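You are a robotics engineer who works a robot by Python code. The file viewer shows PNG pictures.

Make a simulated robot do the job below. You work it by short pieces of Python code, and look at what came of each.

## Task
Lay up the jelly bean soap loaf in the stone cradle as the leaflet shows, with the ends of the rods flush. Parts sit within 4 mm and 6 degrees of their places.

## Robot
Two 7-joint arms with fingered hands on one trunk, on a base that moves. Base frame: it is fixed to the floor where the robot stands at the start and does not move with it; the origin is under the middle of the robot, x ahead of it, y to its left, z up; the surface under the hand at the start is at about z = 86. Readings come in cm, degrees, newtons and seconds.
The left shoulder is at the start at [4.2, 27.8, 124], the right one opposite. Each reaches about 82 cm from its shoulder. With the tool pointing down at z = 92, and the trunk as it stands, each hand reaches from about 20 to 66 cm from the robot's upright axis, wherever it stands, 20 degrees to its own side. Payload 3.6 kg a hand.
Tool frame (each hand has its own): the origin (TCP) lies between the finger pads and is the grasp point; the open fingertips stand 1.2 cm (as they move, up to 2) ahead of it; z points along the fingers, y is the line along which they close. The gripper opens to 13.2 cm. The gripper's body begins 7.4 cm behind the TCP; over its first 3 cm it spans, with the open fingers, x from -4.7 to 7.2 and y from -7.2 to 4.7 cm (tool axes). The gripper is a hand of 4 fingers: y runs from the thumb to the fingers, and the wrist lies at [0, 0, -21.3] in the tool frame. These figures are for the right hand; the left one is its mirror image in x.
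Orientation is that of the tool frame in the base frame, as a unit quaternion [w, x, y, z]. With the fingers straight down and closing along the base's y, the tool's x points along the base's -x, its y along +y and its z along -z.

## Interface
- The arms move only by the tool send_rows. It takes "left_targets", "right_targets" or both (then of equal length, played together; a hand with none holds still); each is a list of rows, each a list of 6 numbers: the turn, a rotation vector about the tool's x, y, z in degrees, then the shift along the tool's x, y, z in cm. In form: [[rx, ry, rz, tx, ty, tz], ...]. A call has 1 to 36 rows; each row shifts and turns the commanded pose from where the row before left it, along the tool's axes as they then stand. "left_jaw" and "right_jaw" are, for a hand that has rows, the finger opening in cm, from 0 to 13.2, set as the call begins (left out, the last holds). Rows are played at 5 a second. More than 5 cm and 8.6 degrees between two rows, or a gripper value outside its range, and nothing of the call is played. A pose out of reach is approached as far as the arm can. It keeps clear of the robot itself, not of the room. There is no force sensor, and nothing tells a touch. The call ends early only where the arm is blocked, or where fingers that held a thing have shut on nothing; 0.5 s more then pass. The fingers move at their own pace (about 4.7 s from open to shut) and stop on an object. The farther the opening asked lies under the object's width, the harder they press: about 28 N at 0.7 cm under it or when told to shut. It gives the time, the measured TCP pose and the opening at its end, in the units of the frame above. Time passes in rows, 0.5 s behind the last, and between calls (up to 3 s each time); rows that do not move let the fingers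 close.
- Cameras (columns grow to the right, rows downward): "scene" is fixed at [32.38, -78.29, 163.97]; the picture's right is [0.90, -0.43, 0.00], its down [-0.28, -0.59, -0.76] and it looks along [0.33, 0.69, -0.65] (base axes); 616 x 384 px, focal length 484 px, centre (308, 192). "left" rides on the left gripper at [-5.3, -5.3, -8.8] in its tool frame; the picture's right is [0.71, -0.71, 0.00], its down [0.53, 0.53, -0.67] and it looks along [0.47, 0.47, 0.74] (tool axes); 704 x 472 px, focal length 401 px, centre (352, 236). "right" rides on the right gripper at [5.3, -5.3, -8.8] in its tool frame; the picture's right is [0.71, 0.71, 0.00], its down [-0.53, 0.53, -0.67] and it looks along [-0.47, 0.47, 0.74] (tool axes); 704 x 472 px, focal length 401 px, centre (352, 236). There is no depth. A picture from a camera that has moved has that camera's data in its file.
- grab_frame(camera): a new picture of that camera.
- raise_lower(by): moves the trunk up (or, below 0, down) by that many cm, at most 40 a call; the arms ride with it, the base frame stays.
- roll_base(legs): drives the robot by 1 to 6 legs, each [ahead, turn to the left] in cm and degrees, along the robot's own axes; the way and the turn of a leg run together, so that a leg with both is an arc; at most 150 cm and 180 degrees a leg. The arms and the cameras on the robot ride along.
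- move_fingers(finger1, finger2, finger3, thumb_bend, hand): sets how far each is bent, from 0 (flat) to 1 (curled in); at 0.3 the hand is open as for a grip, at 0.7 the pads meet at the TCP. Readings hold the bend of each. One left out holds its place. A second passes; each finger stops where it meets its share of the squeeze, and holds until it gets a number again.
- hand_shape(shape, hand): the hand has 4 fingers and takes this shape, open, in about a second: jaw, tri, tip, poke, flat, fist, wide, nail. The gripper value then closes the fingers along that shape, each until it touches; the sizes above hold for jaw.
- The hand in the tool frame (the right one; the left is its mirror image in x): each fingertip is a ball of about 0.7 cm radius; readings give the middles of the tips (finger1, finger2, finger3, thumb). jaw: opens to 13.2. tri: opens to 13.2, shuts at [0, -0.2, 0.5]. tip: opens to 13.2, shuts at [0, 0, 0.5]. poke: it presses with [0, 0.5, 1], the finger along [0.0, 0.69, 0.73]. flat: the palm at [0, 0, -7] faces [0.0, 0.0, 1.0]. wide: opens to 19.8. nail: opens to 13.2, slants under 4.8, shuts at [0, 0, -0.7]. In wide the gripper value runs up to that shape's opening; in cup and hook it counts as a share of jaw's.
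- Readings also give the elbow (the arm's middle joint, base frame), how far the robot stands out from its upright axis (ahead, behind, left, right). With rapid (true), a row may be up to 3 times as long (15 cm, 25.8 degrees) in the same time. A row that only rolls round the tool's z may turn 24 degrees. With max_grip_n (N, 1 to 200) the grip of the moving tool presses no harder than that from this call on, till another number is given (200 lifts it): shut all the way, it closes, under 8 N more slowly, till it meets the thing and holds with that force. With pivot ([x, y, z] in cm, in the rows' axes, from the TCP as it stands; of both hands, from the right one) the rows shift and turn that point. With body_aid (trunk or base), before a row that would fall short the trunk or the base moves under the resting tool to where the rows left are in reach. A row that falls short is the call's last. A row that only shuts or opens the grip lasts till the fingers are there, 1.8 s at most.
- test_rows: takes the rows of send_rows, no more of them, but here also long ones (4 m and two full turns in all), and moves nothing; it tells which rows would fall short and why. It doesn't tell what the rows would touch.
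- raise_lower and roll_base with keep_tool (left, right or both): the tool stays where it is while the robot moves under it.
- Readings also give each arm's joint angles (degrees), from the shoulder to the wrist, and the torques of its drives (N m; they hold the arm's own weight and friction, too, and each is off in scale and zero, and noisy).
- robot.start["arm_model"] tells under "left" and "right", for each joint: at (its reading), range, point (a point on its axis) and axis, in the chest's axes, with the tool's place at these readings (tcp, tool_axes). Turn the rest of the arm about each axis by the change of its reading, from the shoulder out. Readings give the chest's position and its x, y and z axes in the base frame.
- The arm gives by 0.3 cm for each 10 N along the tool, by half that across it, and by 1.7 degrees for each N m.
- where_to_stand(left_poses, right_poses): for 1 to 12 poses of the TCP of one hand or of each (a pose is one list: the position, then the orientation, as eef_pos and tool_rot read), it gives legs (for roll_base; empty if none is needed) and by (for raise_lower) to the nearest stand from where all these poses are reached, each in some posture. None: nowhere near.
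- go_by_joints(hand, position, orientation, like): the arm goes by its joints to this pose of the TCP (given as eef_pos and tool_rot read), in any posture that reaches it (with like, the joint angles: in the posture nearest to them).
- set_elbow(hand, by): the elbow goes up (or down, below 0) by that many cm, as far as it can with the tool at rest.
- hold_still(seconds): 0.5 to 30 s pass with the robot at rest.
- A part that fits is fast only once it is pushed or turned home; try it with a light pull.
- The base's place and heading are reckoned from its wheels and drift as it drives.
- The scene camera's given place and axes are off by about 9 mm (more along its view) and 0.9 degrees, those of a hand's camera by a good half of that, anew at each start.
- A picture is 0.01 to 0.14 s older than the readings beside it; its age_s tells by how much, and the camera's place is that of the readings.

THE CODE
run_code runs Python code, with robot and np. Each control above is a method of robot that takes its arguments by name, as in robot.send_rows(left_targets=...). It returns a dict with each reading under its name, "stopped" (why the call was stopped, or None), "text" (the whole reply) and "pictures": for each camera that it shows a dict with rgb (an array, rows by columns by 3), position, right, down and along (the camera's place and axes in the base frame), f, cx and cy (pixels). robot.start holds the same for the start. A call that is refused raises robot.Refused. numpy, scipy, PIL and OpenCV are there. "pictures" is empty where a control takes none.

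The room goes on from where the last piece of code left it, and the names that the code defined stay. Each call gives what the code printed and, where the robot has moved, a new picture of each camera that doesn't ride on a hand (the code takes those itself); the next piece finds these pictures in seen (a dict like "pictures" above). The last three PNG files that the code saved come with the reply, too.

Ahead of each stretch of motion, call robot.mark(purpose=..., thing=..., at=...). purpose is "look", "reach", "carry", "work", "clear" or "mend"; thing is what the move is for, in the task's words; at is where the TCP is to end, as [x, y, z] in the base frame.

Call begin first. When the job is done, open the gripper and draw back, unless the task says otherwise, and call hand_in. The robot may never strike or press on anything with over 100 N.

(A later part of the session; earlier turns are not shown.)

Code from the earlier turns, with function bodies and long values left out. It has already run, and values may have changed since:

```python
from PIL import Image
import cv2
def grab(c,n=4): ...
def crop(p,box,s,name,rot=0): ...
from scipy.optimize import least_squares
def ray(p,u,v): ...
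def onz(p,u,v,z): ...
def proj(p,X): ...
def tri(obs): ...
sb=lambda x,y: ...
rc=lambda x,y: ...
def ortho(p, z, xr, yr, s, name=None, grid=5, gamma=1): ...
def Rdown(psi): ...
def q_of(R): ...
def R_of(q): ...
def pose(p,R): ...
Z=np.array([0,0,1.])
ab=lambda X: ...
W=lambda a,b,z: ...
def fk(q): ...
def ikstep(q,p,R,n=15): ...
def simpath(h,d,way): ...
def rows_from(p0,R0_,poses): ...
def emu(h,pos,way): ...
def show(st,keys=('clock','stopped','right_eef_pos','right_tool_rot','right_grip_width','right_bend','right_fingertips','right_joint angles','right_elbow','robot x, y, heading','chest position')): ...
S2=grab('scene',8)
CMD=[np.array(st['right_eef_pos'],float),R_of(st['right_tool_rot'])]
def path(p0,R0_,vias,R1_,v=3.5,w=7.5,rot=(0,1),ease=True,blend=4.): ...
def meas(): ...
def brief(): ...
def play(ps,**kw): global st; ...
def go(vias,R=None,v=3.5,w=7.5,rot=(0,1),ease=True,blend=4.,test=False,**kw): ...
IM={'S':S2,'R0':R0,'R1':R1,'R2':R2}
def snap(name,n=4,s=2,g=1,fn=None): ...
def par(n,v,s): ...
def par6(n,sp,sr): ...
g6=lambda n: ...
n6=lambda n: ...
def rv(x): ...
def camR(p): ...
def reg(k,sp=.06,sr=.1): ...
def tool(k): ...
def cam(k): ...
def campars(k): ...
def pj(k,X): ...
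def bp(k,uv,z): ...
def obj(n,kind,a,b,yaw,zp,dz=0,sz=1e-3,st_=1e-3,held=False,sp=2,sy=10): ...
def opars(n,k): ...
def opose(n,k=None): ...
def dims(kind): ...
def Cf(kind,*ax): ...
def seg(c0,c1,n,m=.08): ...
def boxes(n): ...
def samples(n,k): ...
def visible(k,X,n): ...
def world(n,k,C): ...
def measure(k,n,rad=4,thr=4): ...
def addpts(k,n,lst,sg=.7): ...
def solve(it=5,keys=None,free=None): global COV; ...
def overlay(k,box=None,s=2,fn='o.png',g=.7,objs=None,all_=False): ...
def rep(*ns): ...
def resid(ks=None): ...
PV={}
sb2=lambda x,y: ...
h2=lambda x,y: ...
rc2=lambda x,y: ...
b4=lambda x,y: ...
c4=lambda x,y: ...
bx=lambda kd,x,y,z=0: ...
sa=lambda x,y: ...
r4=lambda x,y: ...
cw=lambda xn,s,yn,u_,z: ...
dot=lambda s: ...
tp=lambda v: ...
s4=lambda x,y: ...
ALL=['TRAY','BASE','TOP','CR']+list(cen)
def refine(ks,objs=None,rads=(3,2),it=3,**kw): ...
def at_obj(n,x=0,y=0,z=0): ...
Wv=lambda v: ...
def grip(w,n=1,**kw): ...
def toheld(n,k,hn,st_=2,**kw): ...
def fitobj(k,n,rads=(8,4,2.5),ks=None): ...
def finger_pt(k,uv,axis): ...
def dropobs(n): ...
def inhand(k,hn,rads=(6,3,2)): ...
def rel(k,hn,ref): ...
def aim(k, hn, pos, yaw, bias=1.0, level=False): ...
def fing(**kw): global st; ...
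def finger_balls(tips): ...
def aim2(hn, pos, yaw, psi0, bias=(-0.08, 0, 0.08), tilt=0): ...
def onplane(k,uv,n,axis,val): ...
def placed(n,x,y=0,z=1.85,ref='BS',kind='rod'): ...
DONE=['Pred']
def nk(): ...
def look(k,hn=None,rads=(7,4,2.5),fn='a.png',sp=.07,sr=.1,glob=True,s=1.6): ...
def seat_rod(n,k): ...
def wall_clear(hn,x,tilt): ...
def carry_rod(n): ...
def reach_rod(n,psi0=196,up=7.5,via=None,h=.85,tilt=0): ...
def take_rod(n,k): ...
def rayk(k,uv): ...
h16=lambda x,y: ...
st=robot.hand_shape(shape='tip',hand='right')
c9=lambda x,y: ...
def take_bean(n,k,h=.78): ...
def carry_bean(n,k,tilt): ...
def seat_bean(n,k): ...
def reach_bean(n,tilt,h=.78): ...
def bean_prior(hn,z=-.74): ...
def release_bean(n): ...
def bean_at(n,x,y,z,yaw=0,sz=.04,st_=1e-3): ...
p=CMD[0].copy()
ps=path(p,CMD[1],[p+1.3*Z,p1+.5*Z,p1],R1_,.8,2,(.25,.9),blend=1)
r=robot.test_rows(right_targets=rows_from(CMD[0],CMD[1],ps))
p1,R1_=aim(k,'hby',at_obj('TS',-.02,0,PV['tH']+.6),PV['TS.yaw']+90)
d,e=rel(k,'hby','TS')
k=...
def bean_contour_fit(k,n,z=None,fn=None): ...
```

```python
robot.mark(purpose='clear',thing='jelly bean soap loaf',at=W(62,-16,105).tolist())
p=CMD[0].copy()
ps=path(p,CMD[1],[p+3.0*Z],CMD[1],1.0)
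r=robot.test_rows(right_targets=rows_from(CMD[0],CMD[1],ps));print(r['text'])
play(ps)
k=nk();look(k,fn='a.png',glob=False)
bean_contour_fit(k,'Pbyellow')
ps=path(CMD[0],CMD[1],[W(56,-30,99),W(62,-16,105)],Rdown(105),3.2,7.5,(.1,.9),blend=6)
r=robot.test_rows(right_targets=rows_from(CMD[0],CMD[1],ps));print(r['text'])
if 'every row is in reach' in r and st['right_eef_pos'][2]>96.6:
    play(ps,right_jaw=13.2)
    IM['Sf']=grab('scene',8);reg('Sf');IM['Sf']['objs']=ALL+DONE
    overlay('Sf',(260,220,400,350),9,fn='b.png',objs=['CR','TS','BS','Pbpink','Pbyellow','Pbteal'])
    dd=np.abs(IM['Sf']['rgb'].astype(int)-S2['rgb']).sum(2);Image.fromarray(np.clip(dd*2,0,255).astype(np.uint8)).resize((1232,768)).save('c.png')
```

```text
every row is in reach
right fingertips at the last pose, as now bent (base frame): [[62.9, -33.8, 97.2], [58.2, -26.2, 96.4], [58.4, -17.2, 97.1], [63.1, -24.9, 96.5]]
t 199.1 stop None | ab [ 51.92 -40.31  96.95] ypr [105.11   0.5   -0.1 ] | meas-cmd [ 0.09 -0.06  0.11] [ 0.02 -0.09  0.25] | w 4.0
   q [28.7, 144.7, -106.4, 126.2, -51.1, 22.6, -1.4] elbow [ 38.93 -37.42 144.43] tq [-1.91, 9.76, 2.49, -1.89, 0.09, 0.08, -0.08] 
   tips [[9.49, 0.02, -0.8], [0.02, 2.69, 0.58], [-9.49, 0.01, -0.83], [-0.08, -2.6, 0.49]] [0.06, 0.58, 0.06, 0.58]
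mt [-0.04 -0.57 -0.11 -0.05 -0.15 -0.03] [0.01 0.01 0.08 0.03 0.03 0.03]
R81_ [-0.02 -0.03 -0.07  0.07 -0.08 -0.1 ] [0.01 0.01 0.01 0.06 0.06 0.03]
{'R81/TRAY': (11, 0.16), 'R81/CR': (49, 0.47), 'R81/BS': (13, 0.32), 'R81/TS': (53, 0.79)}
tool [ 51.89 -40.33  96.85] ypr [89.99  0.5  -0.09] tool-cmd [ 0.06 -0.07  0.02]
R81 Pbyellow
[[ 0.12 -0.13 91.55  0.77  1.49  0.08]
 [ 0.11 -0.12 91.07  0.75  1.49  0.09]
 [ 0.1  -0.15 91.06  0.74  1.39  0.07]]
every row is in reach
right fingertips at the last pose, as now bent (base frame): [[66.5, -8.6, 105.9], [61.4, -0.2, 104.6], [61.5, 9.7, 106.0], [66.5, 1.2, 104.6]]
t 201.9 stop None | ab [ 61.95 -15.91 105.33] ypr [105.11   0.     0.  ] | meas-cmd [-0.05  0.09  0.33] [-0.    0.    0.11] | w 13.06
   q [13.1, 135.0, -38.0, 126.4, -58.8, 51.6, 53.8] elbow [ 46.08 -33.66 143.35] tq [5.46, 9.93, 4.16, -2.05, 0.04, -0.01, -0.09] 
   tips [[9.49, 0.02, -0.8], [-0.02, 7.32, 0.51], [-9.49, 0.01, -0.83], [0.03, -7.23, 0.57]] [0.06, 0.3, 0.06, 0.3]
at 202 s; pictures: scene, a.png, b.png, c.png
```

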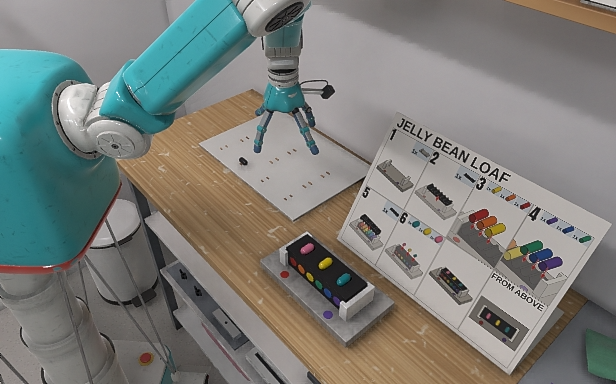

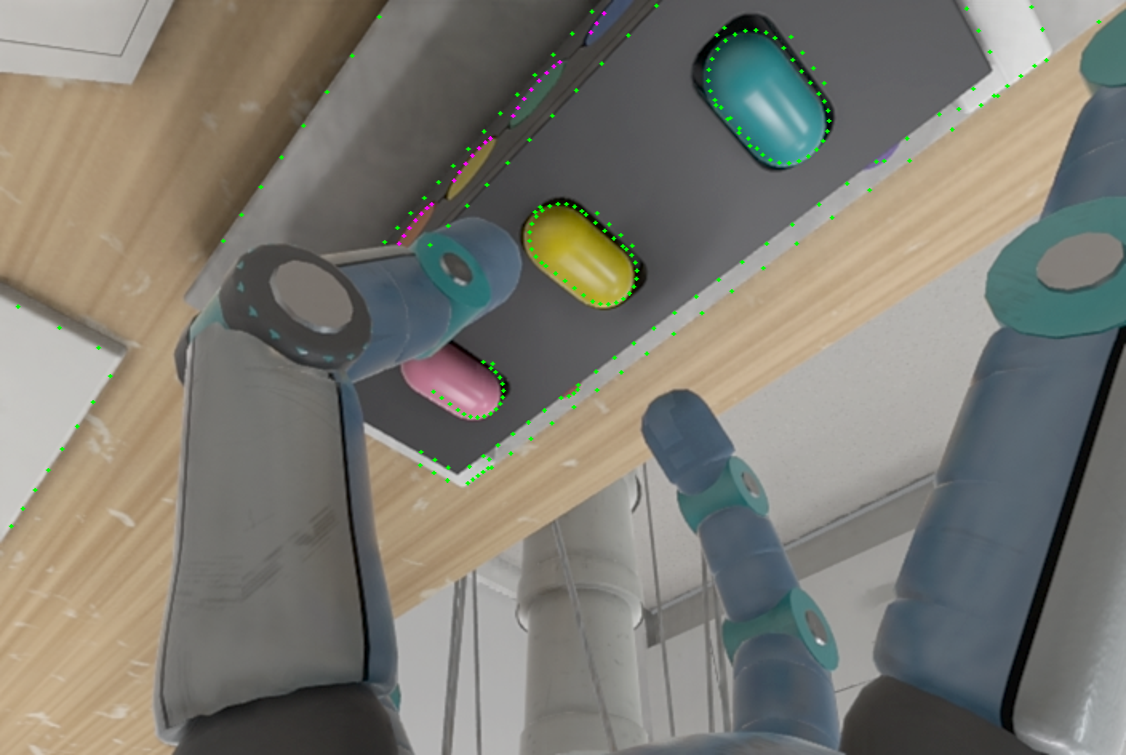

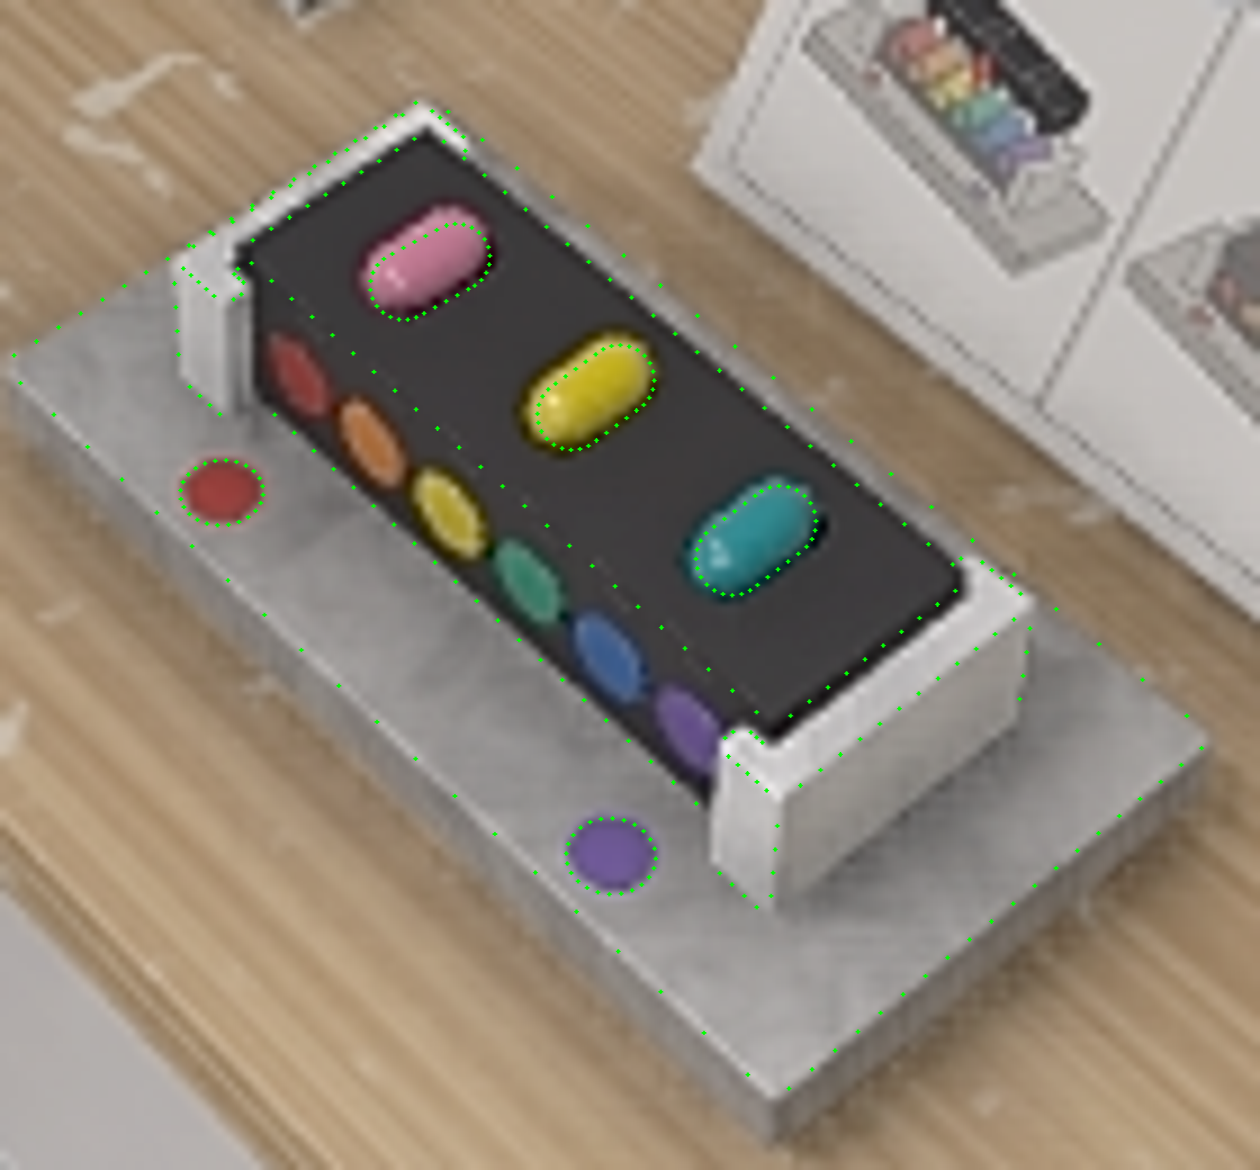

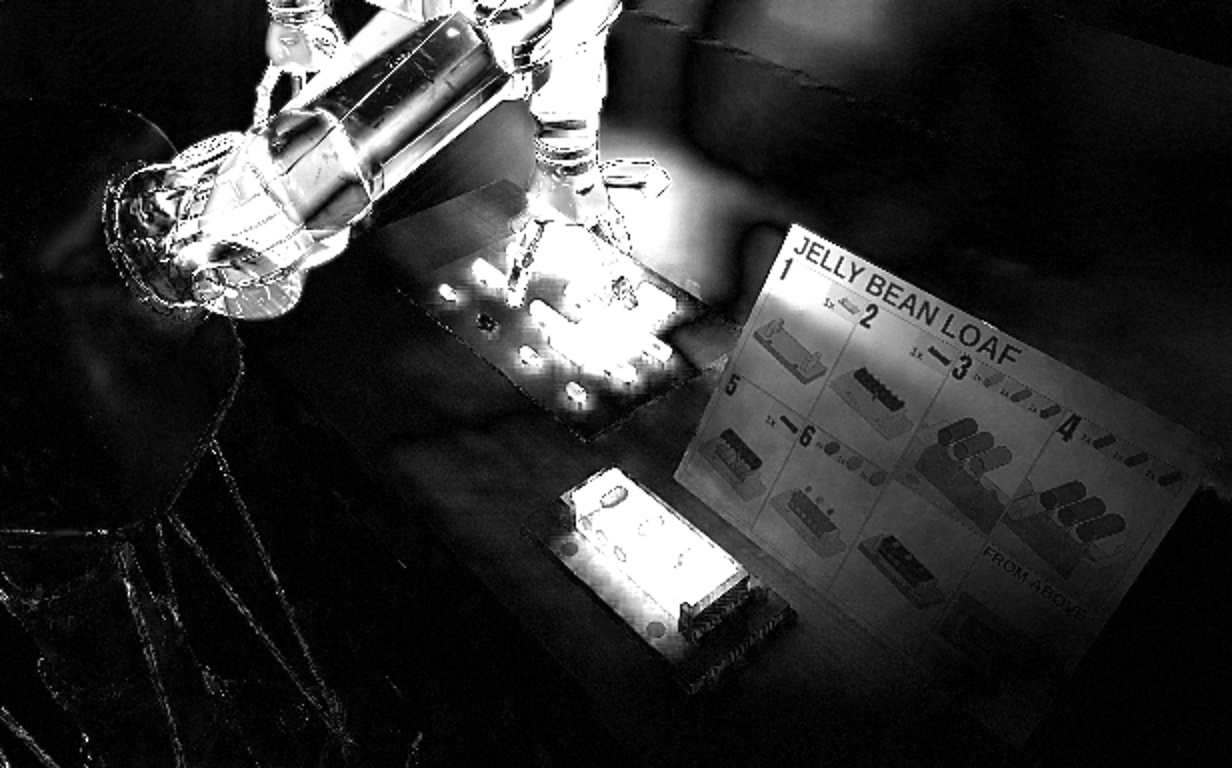

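Request:
hand_in()

```text
Handed in.
```

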